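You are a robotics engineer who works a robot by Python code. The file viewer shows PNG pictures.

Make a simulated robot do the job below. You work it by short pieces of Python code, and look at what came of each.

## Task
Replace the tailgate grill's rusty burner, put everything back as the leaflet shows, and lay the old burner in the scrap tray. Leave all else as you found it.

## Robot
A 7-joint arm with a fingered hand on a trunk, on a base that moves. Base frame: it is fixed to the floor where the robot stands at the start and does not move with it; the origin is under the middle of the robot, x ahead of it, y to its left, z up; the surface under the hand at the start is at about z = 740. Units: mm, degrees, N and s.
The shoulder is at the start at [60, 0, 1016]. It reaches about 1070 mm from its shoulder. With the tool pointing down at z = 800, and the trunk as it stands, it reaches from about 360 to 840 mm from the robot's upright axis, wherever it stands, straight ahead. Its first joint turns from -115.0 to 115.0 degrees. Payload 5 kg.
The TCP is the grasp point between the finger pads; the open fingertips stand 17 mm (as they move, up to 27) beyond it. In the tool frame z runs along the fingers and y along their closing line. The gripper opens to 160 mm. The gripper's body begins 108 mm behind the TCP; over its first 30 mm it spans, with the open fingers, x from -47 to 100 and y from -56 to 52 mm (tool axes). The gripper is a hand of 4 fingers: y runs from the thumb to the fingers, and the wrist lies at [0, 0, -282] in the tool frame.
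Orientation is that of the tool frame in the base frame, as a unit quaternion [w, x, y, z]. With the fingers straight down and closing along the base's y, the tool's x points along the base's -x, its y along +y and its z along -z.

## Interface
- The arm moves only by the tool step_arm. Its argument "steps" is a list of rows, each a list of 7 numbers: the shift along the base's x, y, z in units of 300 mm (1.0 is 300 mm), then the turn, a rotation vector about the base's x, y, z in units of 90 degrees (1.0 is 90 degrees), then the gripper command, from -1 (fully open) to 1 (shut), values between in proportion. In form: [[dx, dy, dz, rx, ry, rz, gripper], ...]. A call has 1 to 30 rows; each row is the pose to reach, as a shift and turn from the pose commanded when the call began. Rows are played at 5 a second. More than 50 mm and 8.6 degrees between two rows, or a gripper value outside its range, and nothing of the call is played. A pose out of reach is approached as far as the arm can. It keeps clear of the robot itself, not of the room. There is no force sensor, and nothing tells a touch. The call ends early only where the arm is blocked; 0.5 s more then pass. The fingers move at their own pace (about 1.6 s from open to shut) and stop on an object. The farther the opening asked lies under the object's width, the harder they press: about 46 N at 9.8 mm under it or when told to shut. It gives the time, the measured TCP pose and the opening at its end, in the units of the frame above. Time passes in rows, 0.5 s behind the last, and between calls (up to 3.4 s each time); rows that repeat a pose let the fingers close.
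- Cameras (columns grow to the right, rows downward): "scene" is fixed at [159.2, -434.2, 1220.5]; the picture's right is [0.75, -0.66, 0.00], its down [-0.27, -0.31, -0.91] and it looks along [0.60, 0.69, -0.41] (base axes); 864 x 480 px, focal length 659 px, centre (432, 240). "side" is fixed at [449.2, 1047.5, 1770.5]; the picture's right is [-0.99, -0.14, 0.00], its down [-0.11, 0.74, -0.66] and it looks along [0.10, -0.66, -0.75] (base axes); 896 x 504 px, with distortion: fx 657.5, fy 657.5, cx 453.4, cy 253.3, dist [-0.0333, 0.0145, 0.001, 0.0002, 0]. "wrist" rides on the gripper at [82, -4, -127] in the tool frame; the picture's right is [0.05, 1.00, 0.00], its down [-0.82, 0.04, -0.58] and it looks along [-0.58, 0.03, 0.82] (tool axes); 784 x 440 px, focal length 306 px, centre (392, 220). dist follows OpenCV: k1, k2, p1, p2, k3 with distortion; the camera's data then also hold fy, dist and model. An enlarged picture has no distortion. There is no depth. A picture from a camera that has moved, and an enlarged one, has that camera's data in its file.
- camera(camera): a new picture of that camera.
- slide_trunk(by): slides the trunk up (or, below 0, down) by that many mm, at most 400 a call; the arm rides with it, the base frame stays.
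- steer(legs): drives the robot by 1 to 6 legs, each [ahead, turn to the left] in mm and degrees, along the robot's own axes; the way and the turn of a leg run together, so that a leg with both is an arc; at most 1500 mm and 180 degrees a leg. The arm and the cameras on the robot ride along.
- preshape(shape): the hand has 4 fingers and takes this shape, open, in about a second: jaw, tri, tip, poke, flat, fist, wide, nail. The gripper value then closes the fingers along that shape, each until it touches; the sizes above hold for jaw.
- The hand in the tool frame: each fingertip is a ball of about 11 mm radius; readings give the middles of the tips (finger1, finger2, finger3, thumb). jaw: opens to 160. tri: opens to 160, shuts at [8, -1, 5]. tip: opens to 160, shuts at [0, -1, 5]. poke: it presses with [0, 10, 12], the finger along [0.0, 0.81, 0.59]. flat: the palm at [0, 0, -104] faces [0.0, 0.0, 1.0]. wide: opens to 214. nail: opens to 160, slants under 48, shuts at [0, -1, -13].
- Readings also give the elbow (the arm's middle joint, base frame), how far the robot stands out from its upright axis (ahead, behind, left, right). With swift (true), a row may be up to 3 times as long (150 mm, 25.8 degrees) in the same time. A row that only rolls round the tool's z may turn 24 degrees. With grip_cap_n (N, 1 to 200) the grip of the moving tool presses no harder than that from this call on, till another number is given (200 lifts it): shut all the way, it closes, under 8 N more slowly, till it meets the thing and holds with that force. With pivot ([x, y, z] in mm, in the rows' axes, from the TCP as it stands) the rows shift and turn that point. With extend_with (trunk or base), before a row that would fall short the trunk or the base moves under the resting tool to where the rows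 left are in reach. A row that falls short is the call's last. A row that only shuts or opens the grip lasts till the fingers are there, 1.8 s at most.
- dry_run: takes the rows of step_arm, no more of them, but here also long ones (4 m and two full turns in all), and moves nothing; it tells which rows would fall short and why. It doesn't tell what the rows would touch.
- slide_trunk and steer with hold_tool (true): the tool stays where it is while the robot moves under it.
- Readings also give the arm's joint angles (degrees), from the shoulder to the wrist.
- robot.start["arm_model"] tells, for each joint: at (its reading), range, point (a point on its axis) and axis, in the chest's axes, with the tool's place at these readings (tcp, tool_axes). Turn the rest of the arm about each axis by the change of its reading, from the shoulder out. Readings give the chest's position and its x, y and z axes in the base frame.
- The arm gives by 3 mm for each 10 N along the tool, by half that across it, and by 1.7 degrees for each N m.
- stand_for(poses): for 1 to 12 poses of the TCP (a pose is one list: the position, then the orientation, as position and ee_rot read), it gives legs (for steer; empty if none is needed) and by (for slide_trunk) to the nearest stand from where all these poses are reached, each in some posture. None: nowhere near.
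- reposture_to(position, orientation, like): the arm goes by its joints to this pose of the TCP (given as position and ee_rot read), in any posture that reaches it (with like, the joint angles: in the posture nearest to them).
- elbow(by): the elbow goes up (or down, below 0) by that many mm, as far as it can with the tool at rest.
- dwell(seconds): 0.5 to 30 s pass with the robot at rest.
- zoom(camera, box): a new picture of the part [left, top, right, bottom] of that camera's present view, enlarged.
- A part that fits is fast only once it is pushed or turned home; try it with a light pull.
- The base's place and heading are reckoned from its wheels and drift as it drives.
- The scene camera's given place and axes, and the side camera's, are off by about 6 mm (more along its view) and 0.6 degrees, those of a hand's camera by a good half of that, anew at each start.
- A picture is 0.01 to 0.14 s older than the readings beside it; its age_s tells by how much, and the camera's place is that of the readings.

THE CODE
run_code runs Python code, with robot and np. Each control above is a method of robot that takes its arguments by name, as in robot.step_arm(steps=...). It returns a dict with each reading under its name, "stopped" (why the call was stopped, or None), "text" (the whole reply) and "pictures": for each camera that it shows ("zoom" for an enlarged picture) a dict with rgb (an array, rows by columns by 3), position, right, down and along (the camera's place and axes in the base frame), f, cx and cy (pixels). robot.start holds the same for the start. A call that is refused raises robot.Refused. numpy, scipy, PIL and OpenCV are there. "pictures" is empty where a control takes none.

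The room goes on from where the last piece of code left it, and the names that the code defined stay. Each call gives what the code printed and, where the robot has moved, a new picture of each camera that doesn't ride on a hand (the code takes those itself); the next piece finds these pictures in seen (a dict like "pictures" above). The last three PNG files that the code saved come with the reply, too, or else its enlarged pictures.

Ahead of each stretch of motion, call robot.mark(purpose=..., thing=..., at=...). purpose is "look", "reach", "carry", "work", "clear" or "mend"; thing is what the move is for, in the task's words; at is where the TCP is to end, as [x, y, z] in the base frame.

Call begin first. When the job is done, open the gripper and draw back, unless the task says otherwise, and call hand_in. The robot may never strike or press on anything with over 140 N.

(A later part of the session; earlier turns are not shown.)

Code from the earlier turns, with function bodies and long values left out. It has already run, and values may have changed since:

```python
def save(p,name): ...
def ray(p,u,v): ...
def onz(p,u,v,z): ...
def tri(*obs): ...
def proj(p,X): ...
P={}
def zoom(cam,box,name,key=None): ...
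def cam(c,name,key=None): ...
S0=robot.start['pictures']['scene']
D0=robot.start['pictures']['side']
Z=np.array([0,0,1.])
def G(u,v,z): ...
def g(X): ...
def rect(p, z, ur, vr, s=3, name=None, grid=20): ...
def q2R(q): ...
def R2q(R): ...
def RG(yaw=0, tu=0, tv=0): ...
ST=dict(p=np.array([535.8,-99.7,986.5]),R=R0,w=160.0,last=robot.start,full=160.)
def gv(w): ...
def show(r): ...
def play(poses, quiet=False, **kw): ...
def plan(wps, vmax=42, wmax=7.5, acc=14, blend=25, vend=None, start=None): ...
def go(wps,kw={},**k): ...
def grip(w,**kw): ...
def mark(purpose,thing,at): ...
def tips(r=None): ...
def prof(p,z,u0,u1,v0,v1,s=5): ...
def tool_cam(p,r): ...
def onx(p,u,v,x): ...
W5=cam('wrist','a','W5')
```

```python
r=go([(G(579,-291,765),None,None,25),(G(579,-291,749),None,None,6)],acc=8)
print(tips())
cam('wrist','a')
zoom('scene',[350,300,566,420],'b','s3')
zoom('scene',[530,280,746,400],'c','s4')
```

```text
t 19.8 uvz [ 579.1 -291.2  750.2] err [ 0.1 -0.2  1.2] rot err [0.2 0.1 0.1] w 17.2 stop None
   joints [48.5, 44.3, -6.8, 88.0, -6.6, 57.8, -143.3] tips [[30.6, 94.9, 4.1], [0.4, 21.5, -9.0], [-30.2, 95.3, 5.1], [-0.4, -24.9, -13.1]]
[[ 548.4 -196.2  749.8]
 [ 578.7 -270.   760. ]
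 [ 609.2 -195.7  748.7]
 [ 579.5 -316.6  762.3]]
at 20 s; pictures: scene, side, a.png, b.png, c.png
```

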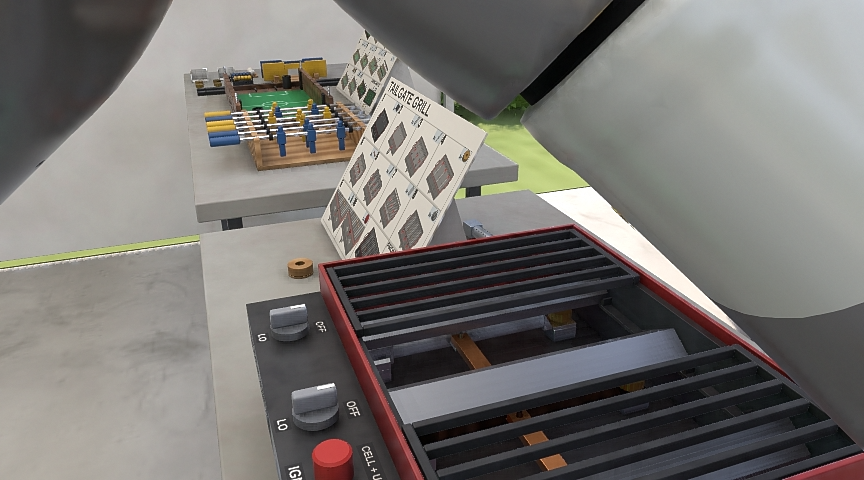

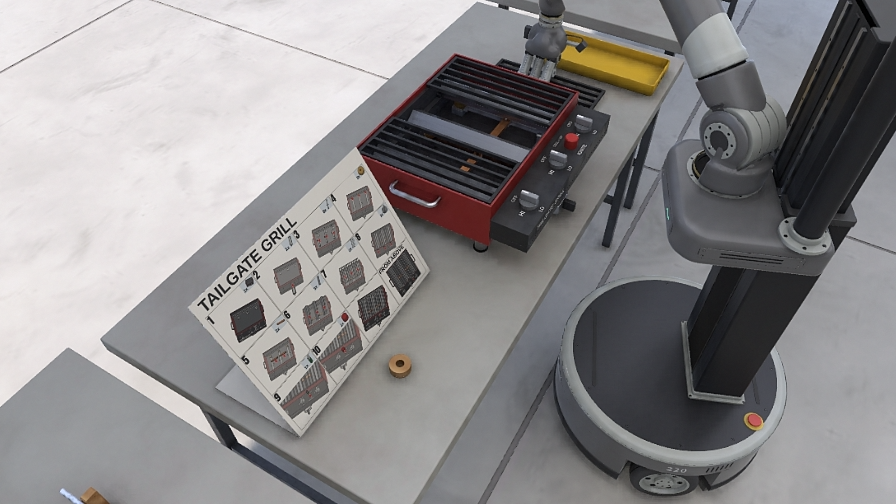

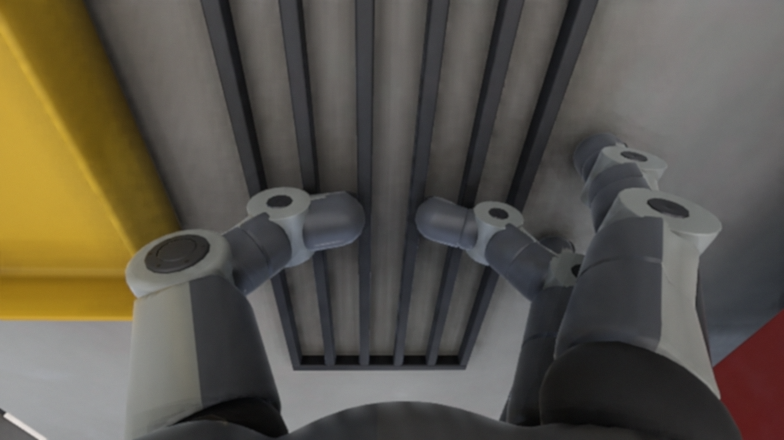

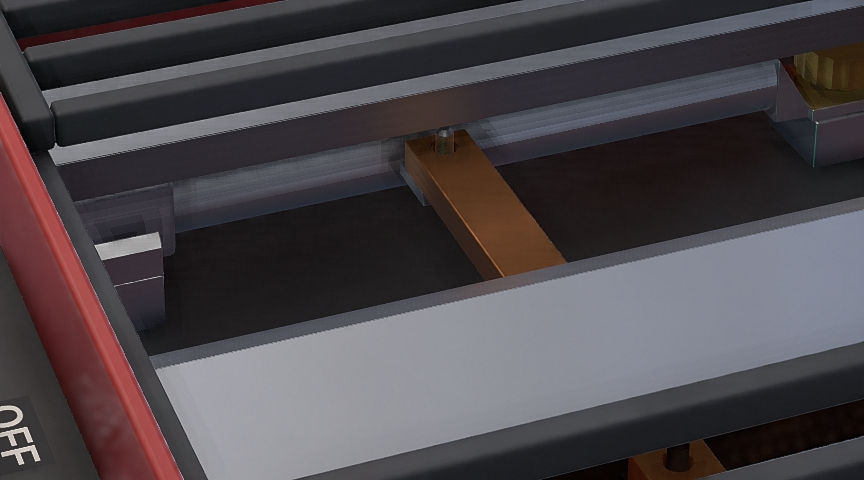

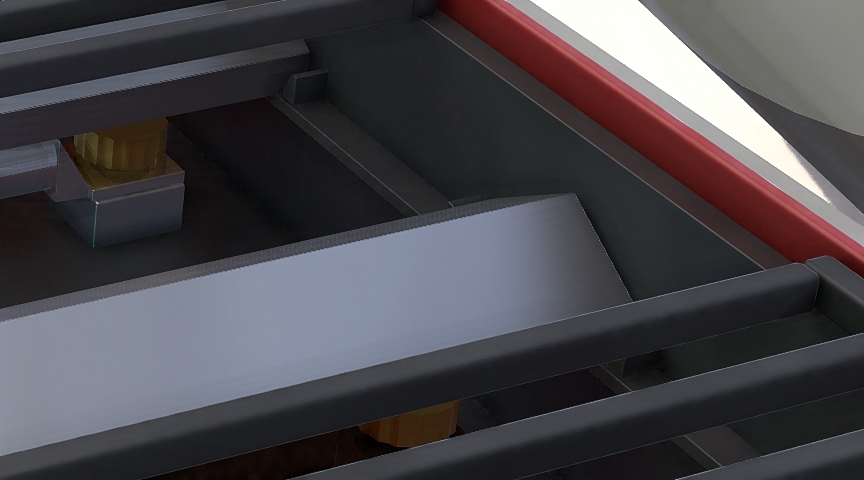

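```python
mark('clear','middle grate',G(579,-291,790))
grip(33,quiet=True)
mark('reach','right grate',G(579,-23.5,892))
r=go([(G(579,-291,900),None,33),(G(579,-200,935),None,33),(G(579,-24,930),None,33),(G(579,-24,908),None,33,15)],blend=50)
W6=cam('wrist','a','W6')
rect(W6,895,(500,760),(-120,160),3,'b',10)
```

```text
t 25.1 uvz [578.2 -24.1 909.9] err [-0.8 -0.1  1.9] rot err [-0.1  0.   0.1] w 33.6 stop None
   joints [24.1, 20.3, -4.1, 101.5, -15.0, 68.7, -117.5] tips [[29.8, 123.9, -15.4], [0.4, 27.2, -12.0], [-29.9, 123.3, -15.9], [0.3, -29.3, -13.6]]
at 25 s; pictures: scene, side, a.png, b.png
```

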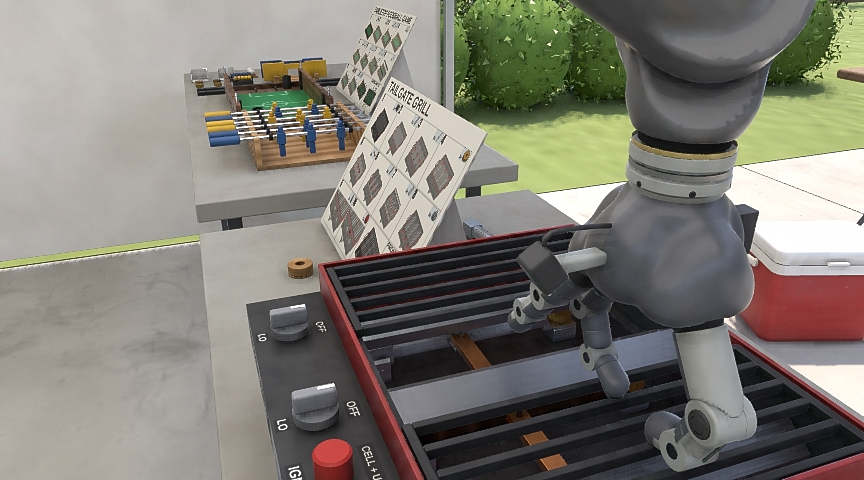

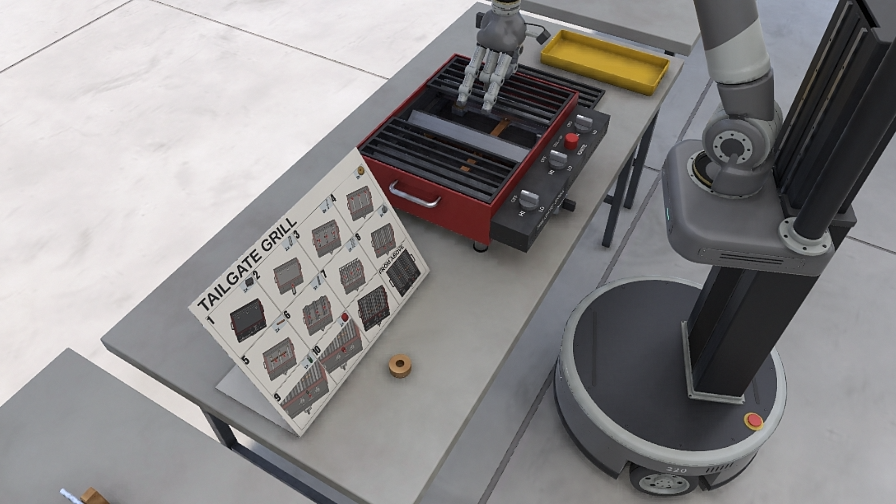

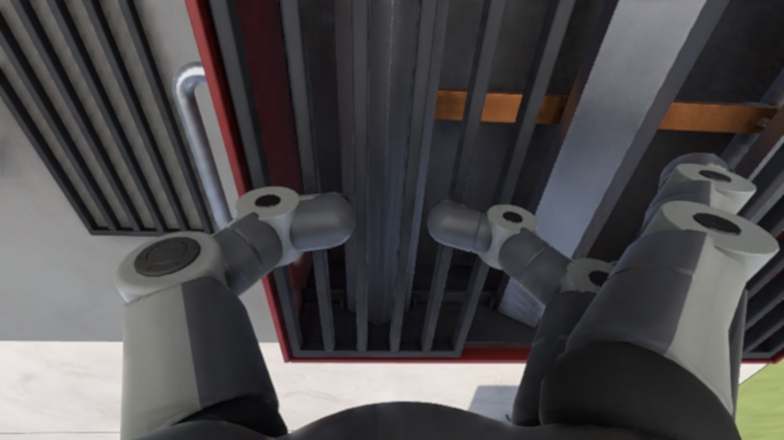

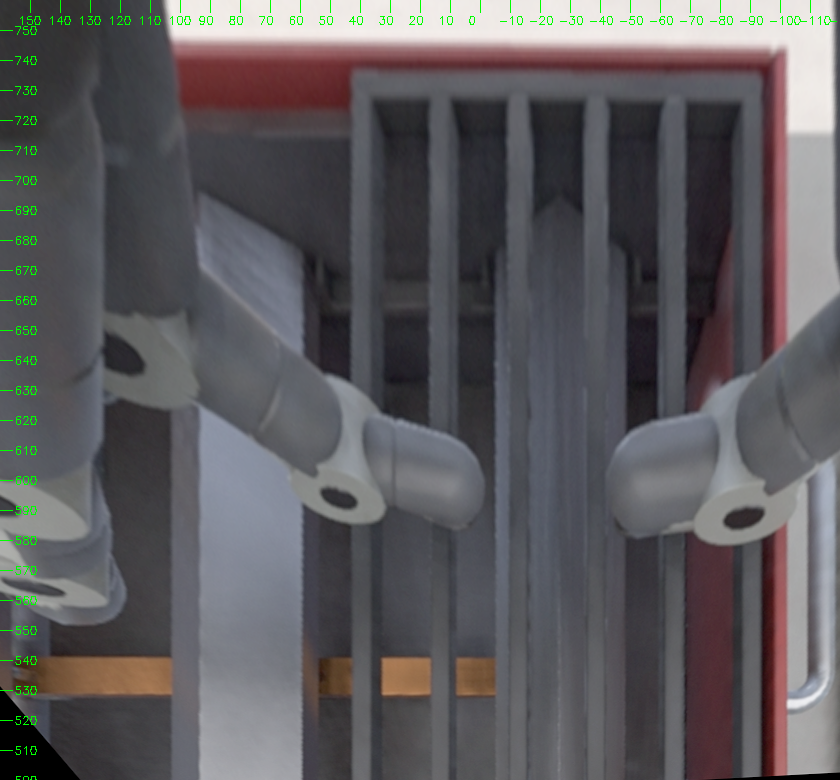

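```python
def err(): 
    return np.array(ST['last']['position'])-ST['p']
def to(target,R=None,w=None,v=10,**k):
    # go so that the measured TCP ends at target, by the present tracking error
    return go([(np.array(target)-err(),R,w,v)],**k)
r=to(G(579,-26.8,892.3)); print(tips())
r=play([(ST['p'],ST['R'],12)]); print(tips())
mark('carry','right grate',G(579,-291,762))
r=go([(ST['p']+Z*22,None,None,6)]); print(tips())
cam('wrist','a')
```

```text
t 26.0 uvz [579.4 -28.6 894.6] err [-0.4 -1.8  4.2] rot err [-0.6 -0.1  0.1] w 34.2 stop None
   joints [24.1, 21.5, -4.1, 102.4, -14.5, 66.0, -116.5] tips [[29.8, 123.9, -15.4], [0.4, 27.2, -12.0], [-29.9, 123.3, -15.9], [0.0, -27.9, -15.7]]
[[549.4  94.9 913. ]
 [578.9  -1.7 907.3]
 [609.1  94.3 913.6]
 [579.4 -56.9 909.6]]
t 26.9 uvz [579.6 -29.  894.4] err [-0.1 -2.3  4. ] rot err [-0.5 -0.2 -0.1] w 25.3 stop None
   joints [24.2, 21.5, -4.1, 102.3, -14.4, 66.1, -116.7] tips [[29.8, 113.7, -5.7], [0.0, 23.9, -11.2], [-30.2, 112.5, -6.7], [0.0, -25.5, -14.8]]
[[549.9  84.5 903.1]
 [579.6  -5.4 906.2]
 [609.9  83.2 904.2]
 [579.6 -54.9 908.5]]
t 28.2 uvz [580.1 -26.7 912.4] err [0.4 0.1 0. ] rot err [-0.1 -0.1 -0.1] w 17.4 stop None
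   joints [24.4, 20.1, -4.0, 101.2, -15.2, 69.3, -117.9] tips [[29.9, 99.6, 1.9], [0.3, 22.7, -9.6], [-29.8, 98.9, 1.7], [-0.7, -25.5, -9.8]]
[[550.3  73.  913.7]
 [579.8  -4.3 922.7]
 [610.   72.2 914. ]
 [580.8 -52.5 921.4]]
at 28 s; pictures: scene, side, a.png
```

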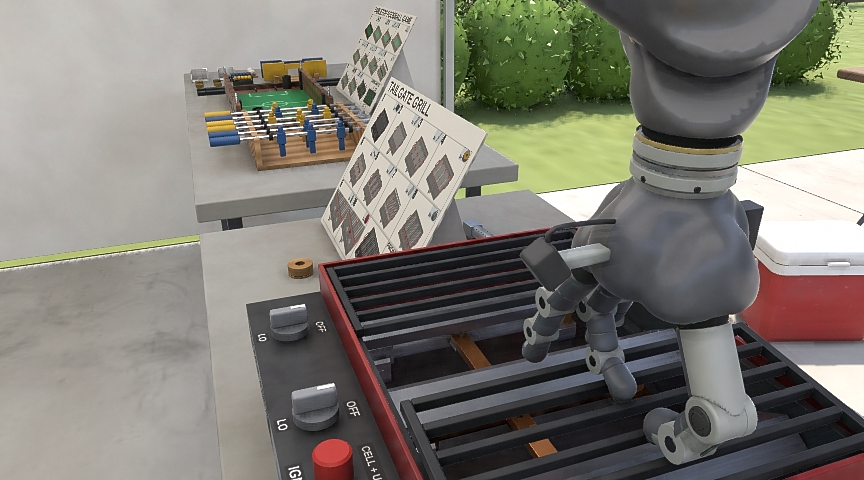

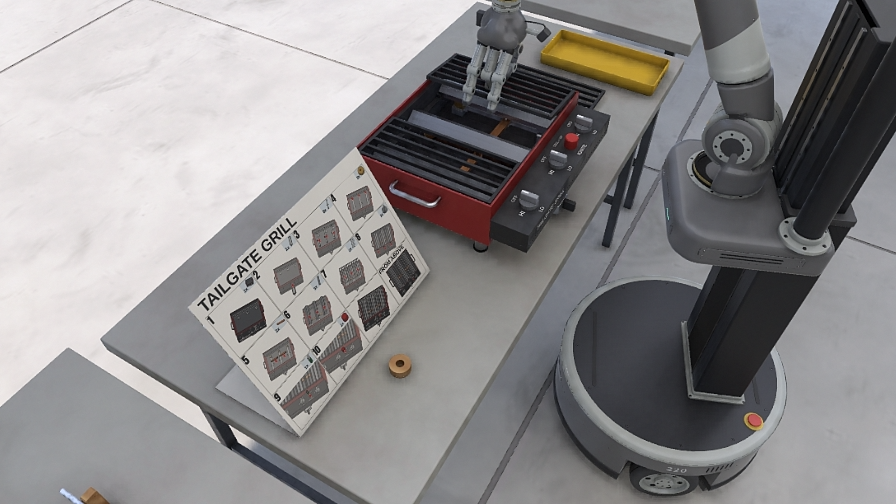

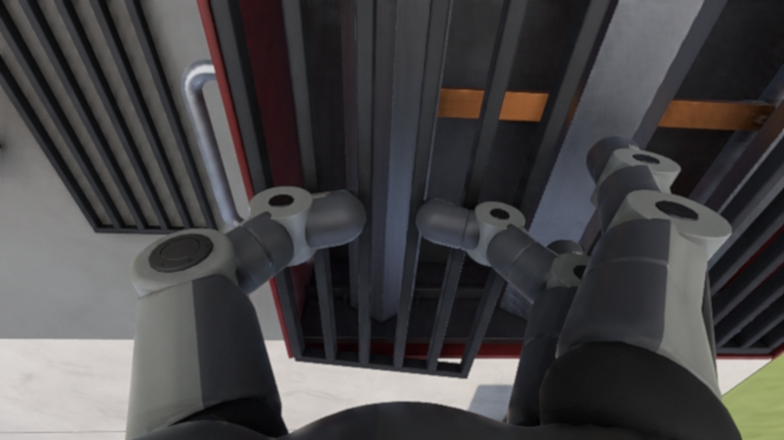

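```python
zoom('scene',[570,360,714,440],'a')
zoom('wrist',[290,130,490,250],'b')
zoom('side',[415,40,615,152],'c')
```

```text
at 28 s; pictures: a.png, b.png, c.png
```

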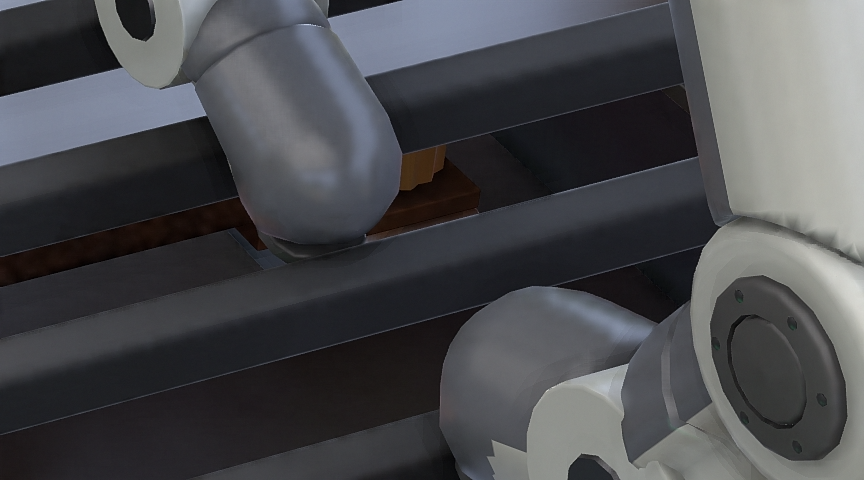

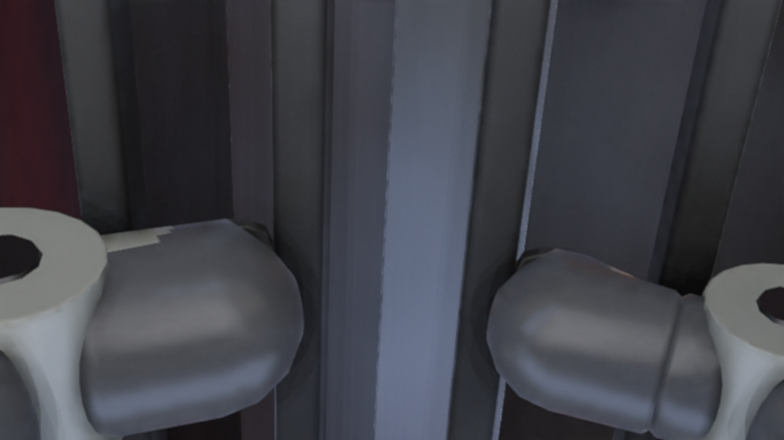

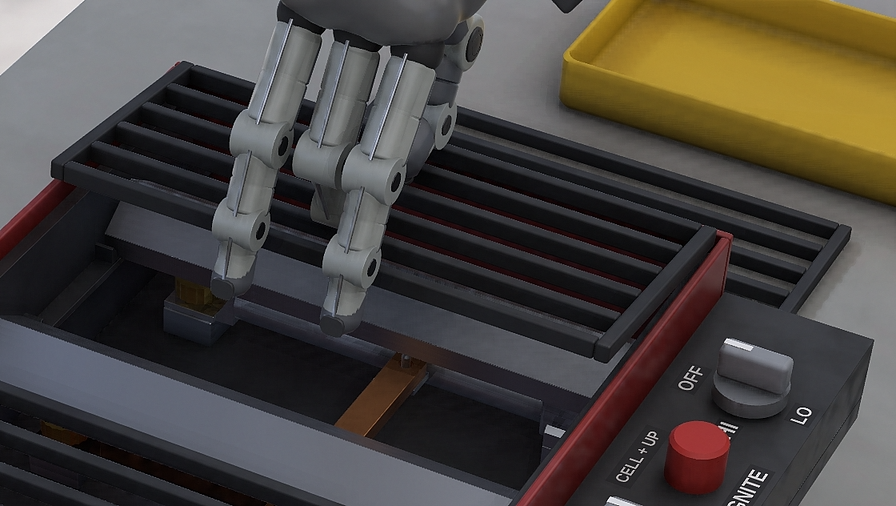

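```python
r=go([(G(579.5,-40,934),None,None,10),(G(579,-280,934),None,None,28),(G(579,-291,780),None,None,25),(G(579,-291,760),None,None,6)],acc=6,blend=35)
print(tips())
cam('wrist','a')
zoom('side',[480,20,630,120],'b')
```

```text
t 33.4 uvz [ 578.6 -290.3  758.9] err [-0.4  0.7 -1.1] rot err [-0.1  0.  -0.1] w 17.0 stop None
   joints [47.6, 43.3, -7.8, 88.2, -6.7, 58.7, -143.5] tips [[29.6, 95.3, 5.1], [0.6, 23.3, -8.8], [-30.1, 95.6, 5.3], [0.6, -23.9, -12.2]]
[[ 549.1 -194.8  756.9]
 [ 578.  -267.3  768.5]
 [ 608.8 -194.6  756.7]
 [ 578.  -314.6  770.3]]
at 33 s; pictures: scene, side, a.png, b.png
```

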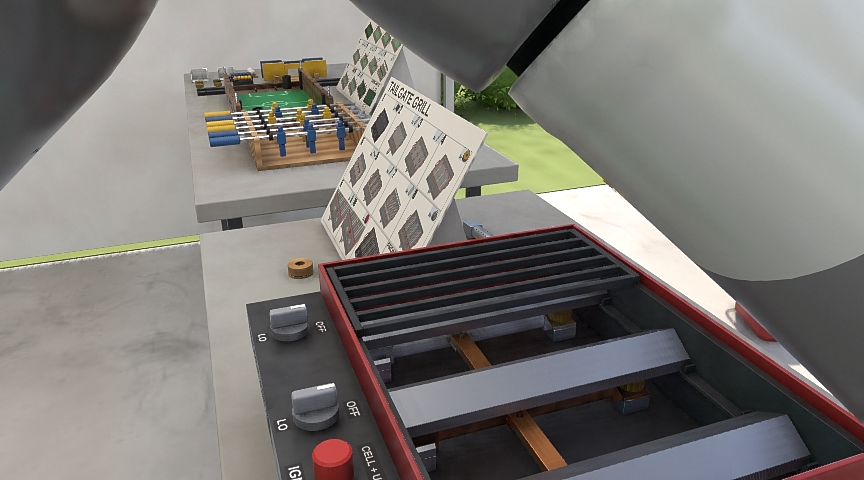

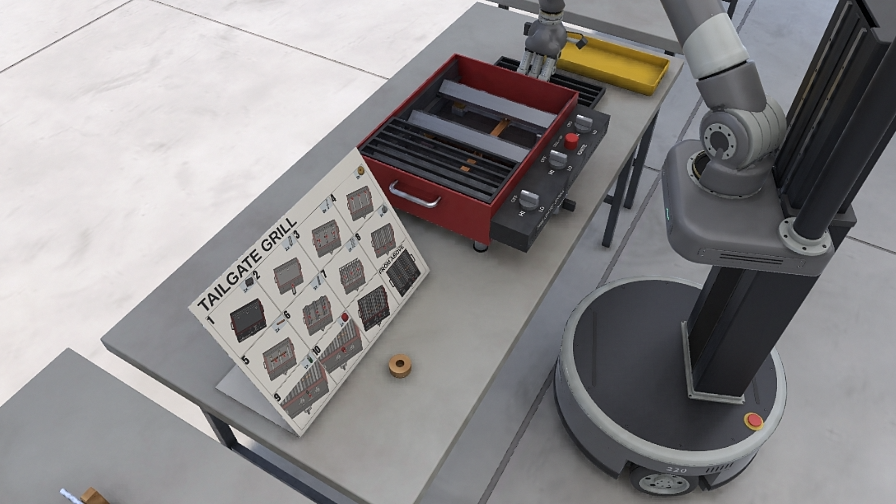

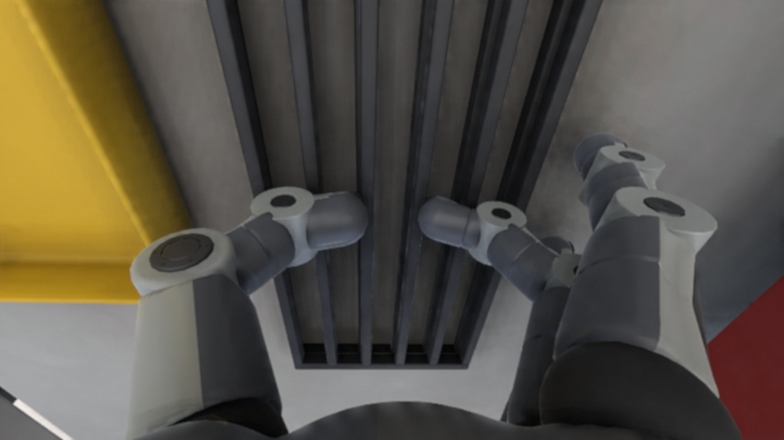

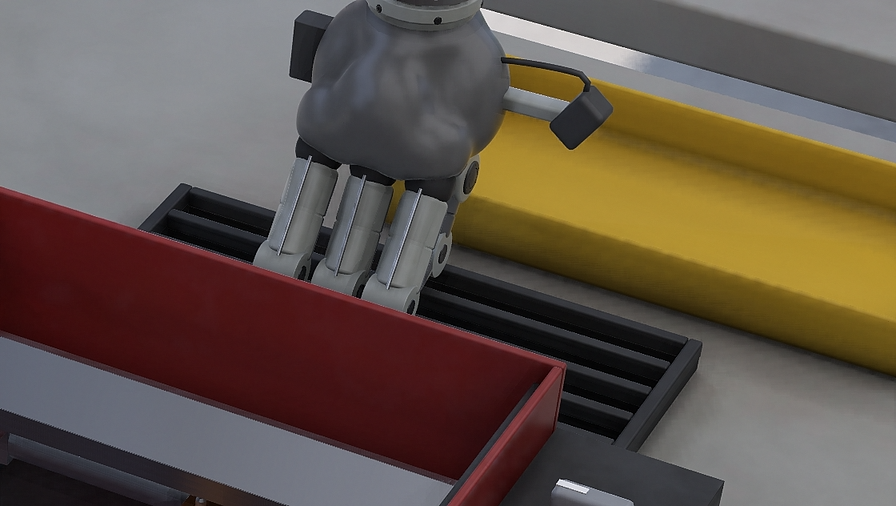

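```python
mark('clear','right grate',G(579,-291,800))
grip(29,quiet=True)
mark('reach','left grate',G(579,252,892))
r=go([(G(579,-291,900),None,28),(G(579,-200,940),None,28),(G(579,252,935),RG(0,1),28),(G(579,252,908),None,28,15)],blend=50)
W7=cam('wrist','a','W7')
rect(W7,895,(500,760),(80,360),3,'b',10)
zoom('scene',[380,300,864,480],'c','s5')
```

```text
t 39.2 uvz [578.2 252.  907.2] err [-0.8  0.  -0.8] rot err [0.2 0.2 0.2] w 28.7 stop None
   joints [0.5, 26.1, 2.9, 93.0, -19.9, 71.2, -86.3] tips [[30.7, 125.2, -14.9], [0.0, 25.0, -12.1], [-31.1, 125.0, -15.7], [0.1, -26.6, -14.4]]
at 39 s; pictures: scene, side, a.png, b.png, c.png
```

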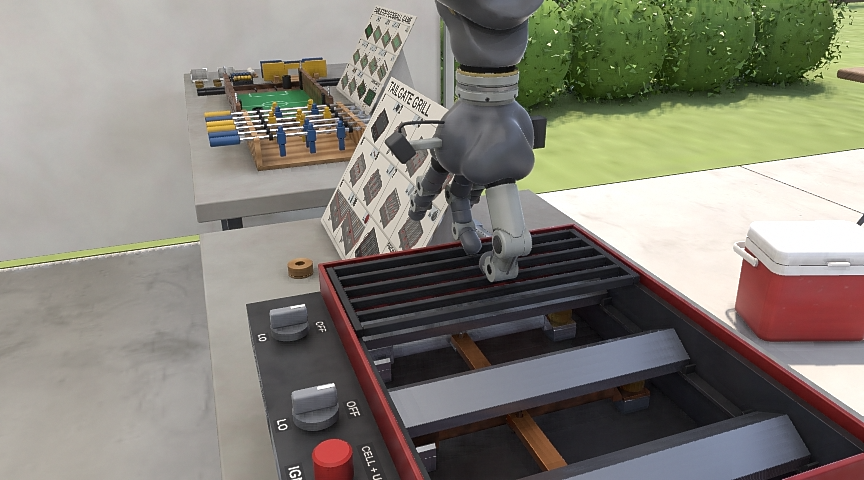

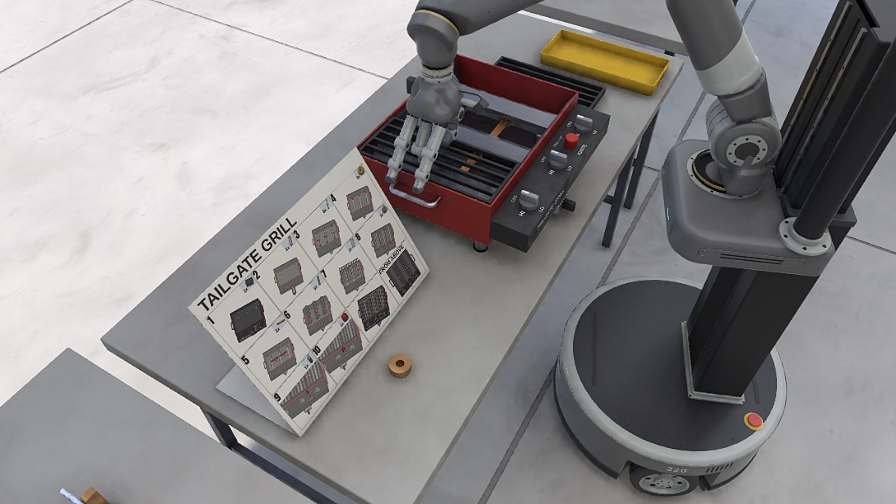

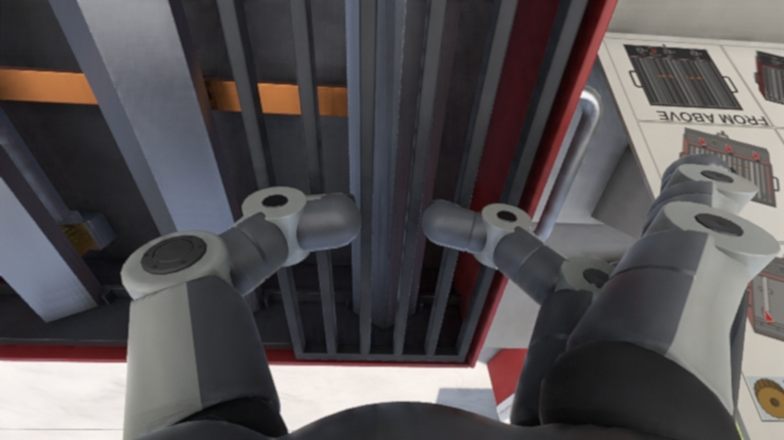

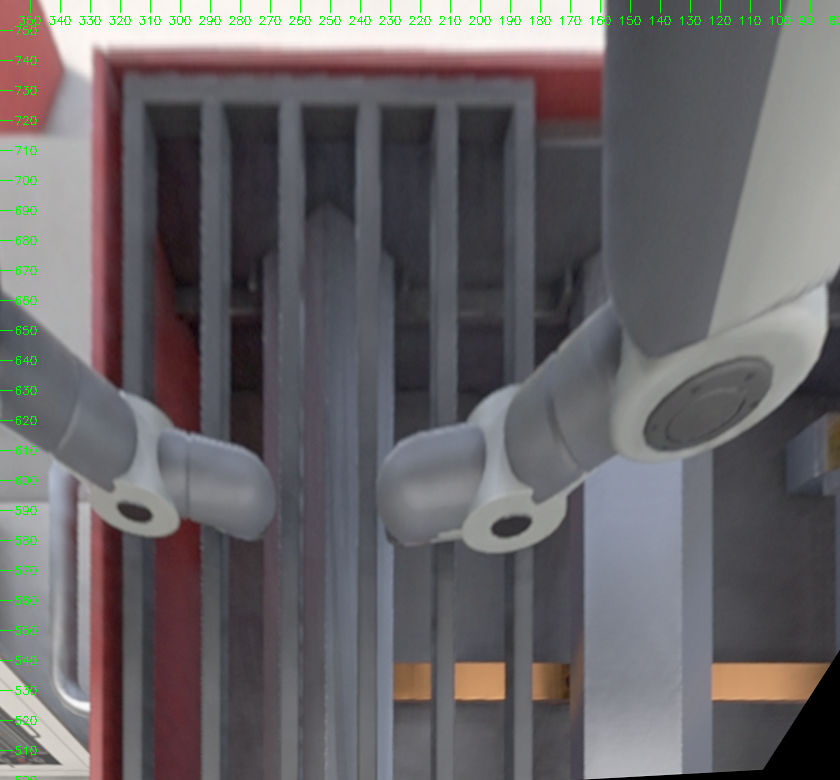

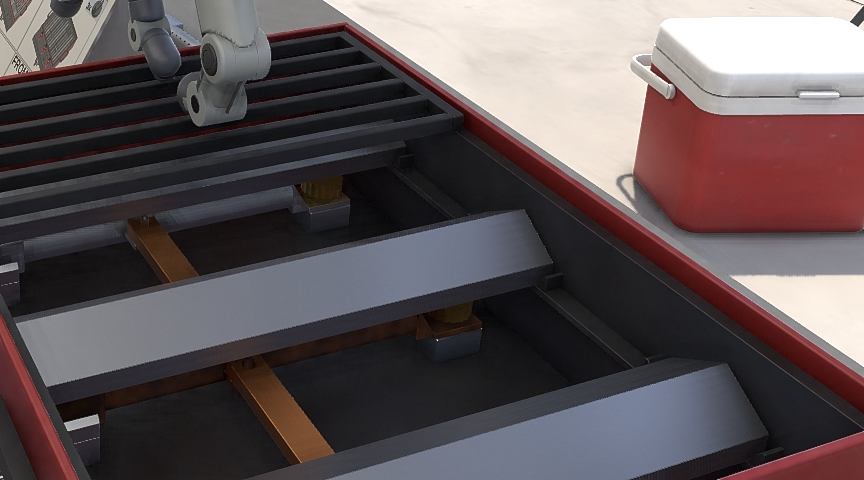

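```python
r=to(G(579,250.5,891)); print(tips())
r=play([(ST['p'],ST['R'],12)]); print(tips())
mark('carry','left grate',G(579,-291,770))
r=go([(ST['p']+Z*22,None,None,6)]); print(tips())
cam('wrist','a');zoom('wrist',[290,130,490,250],'b')
```

```text
t 40.1 uvz [578.9 251.1 893.1] err [-0.9  0.7  1.3] rot err [0.  0.1 0.2] w 29.0 stop None
   joints [0.5, 27.0, 2.8, 93.7, -19.5, 69.3, -85.6] tips [[30.7, 125.2, -14.9], [0.0, 25.0, -12.1], [-31.1, 125.0, -15.7], [-0.1, -26.1, -15.6]]
[[547.8 375.9 910.3]
 [578.8 275.9 905.6]
 [609.6 375.9 911. ]
 [579.1 224.8 908.2]]
t 41.2 uvz [578.9 250.9 893.5] err [-0.9  0.5  1.7] rot err [-0.3 -0.1  0.2] w 22.7 stop None
   joints [0.3, 27.0, 2.7, 93.7, -19.7, 69.2, -85.3] tips [[29.9, 111.7, -4.6], [0.2, 23.8, -11.2], [-29.8, 112.7, -4.9], [-0.4, -23.7, -13.9]]
[[548.6 362.4 899.4]
 [578.6 274.6 905. ]
 [608.3 363.6 899.9]
 [579.3 227.  907.1]]
t 42.6 uvz [580.5 250.5 912.3] err [ 0.7  0.  -1.5] rot err [-0.1  0.1  0.2] w 17.9 stop None
   joints [0.5, 25.9, 2.9, 92.4, -20.4, 72.0, -86.5] tips [[29.5, 93.7, 4.7], [-0.1, 22.4, -9.9], [-30.0, 94.2, 5.5], [-0.1, -24.5, -12.2]]
[[550.7 344.2 909.1]
 [580.6 272.7 922.6]
 [610.2 344.9 908.3]
 [580.7 225.8 924.1]]
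at 43 s; pictures: scene, side, a.png, b.png
```

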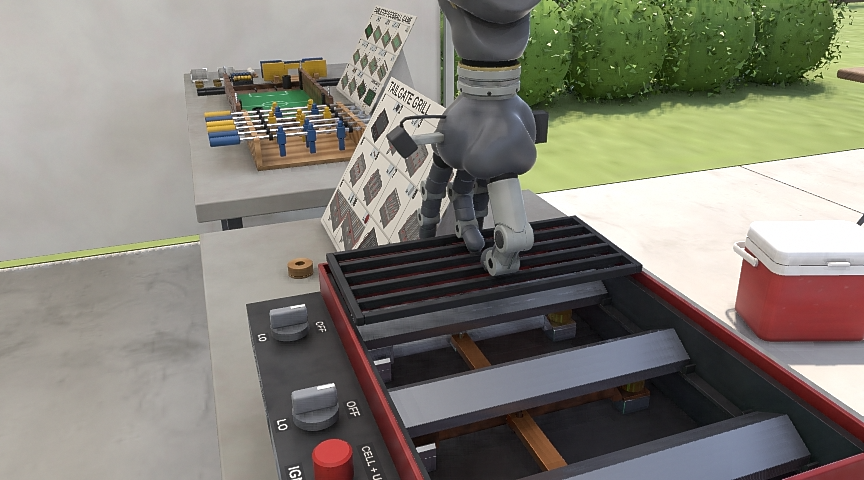

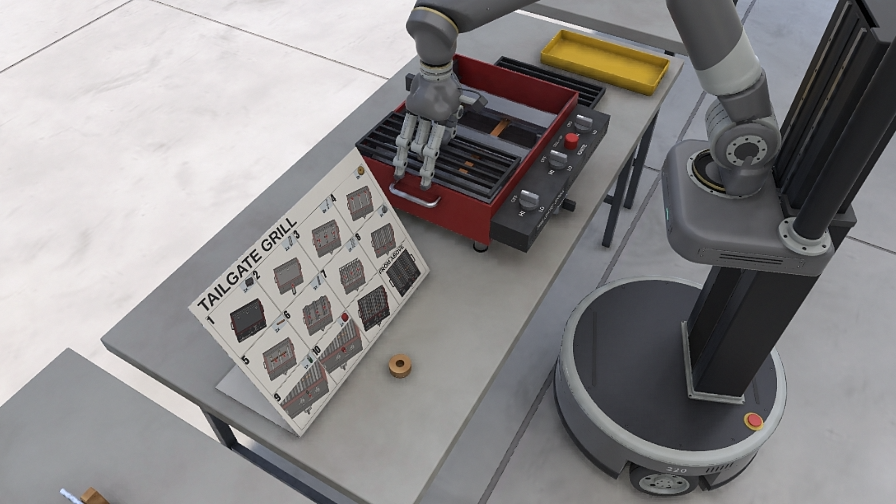

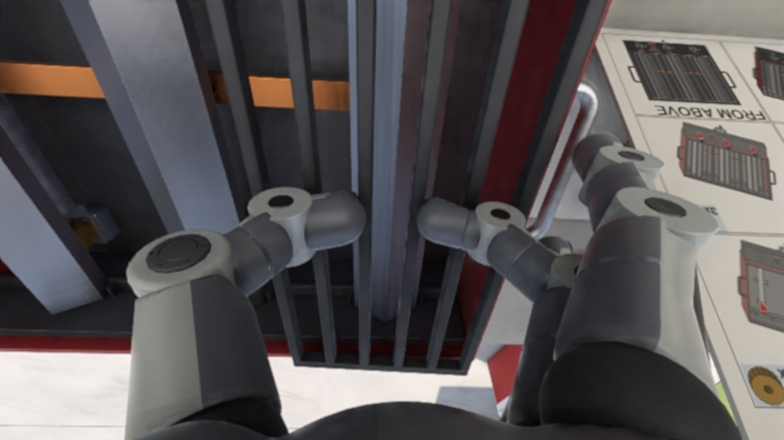

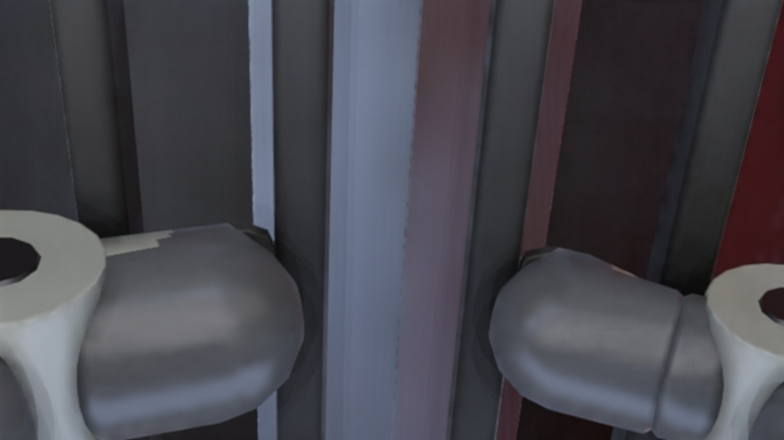

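```python
pl=plan([(G(580,236,934),None,None,12),(G(579,-275,934),None,None,38),(G(579,-291,785),None,None,30),(G(579,-291,769),None,None,7)],acc=8,blend=35)
print(len(pl))
if len(pl)<=30:
    r=play(pl); print(tips())
    cam('wrist','a')
    zoom('side',[350,50,610,200],'b','d3')
    zoom('scene',[330,240,760,480],'c','s6')
```

```text
26
t 48.3 uvz [ 579.9 -290.8  769. ] err [0.9 0.2 0. ] rot err [-0.3  0.2 -0.3] w 18.4 stop None
   joints [47.0, 42.3, -7.8, 88.7, -8.1, 58.5, -141.7] tips [[29.5, 93.7, 4.7], [0.1, 23.0, -9.8], [-30.0, 94.2, 5.5], [0.6, -25.7, -13.1]]
[[ 550.8 -196.9  765.5]
 [ 579.9 -267.9  779.1]
 [ 610.3 -196.7  764.4]
 [ 579.2 -316.6  781.8]]
at 48 s; pictures: scene, side, a.png, b.png, c.png
```

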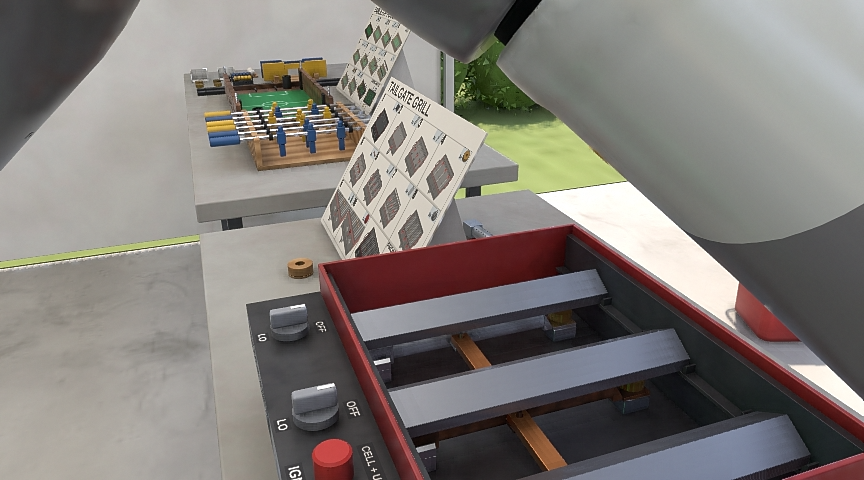

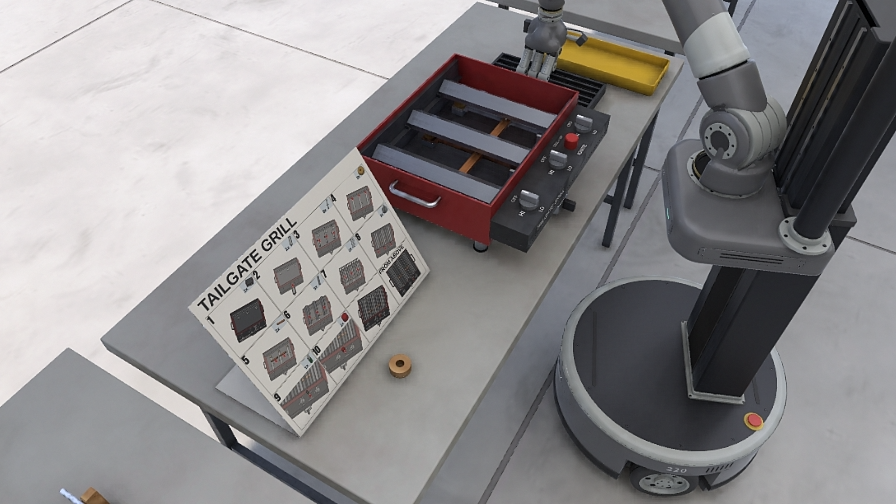

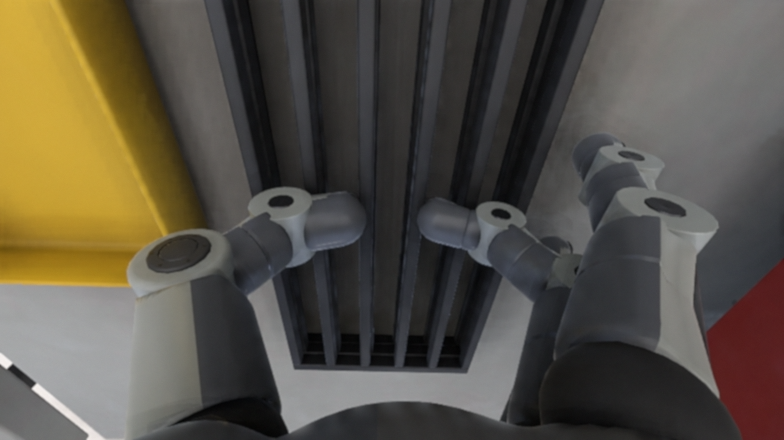

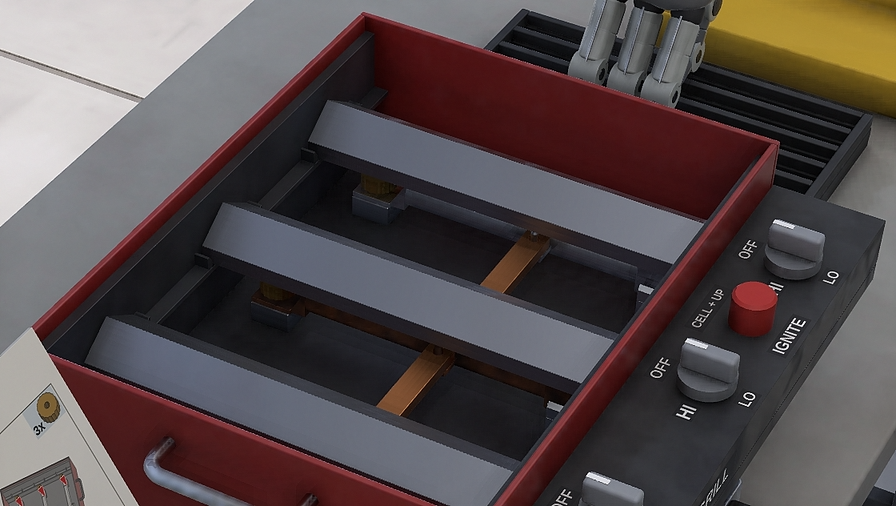

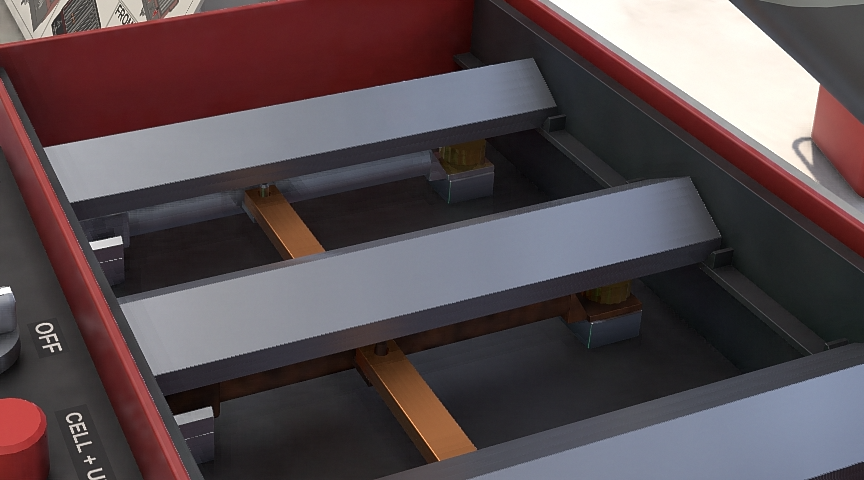

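```python
zoom('scene',[530,215,720,320],'a','s7')
zoom('scene',[590,315,734,425],'b','s8')
zoom('scene',[400,380,580,480],'c','s9')
```

```text
at 48 s; pictures: a.png, b.png, c.png
```

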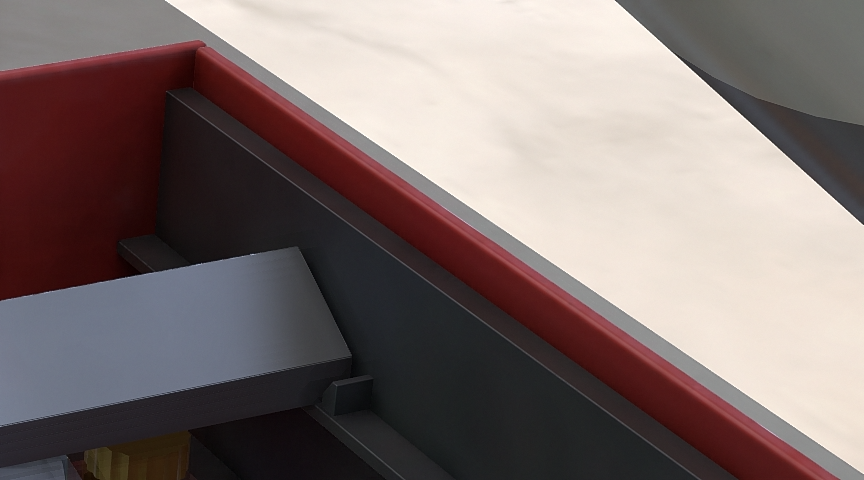

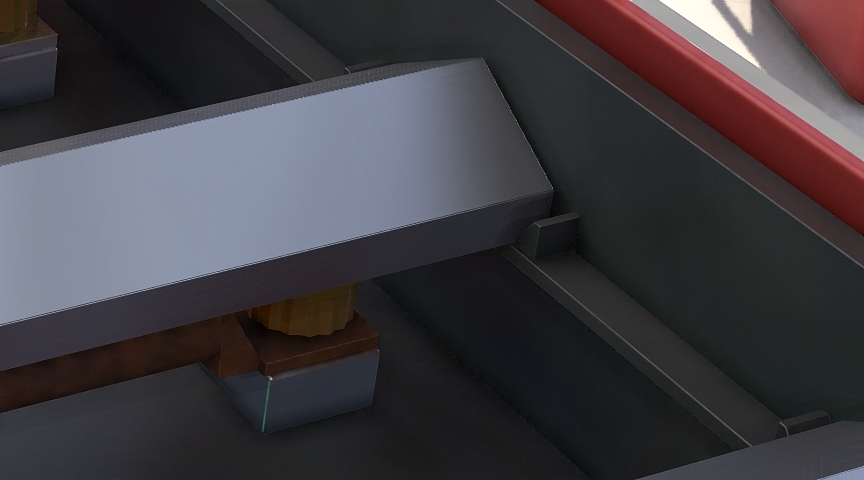

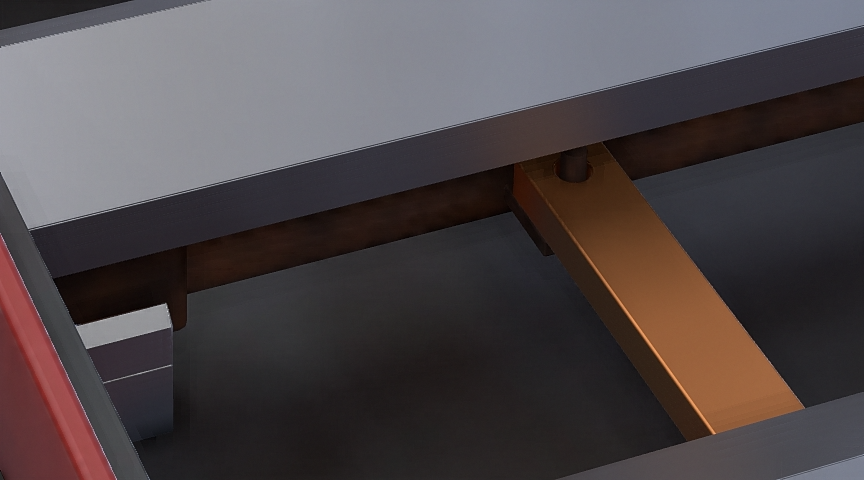

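```python
zoom('side',[355,80,505,165],'a','d4')
zoom('side',[440,95,590,180],'b','d5')
zoom('scene',[315,255,495,355],'c','s10')
```

```text
at 48 s; pictures: a.png, b.png, c.png
```

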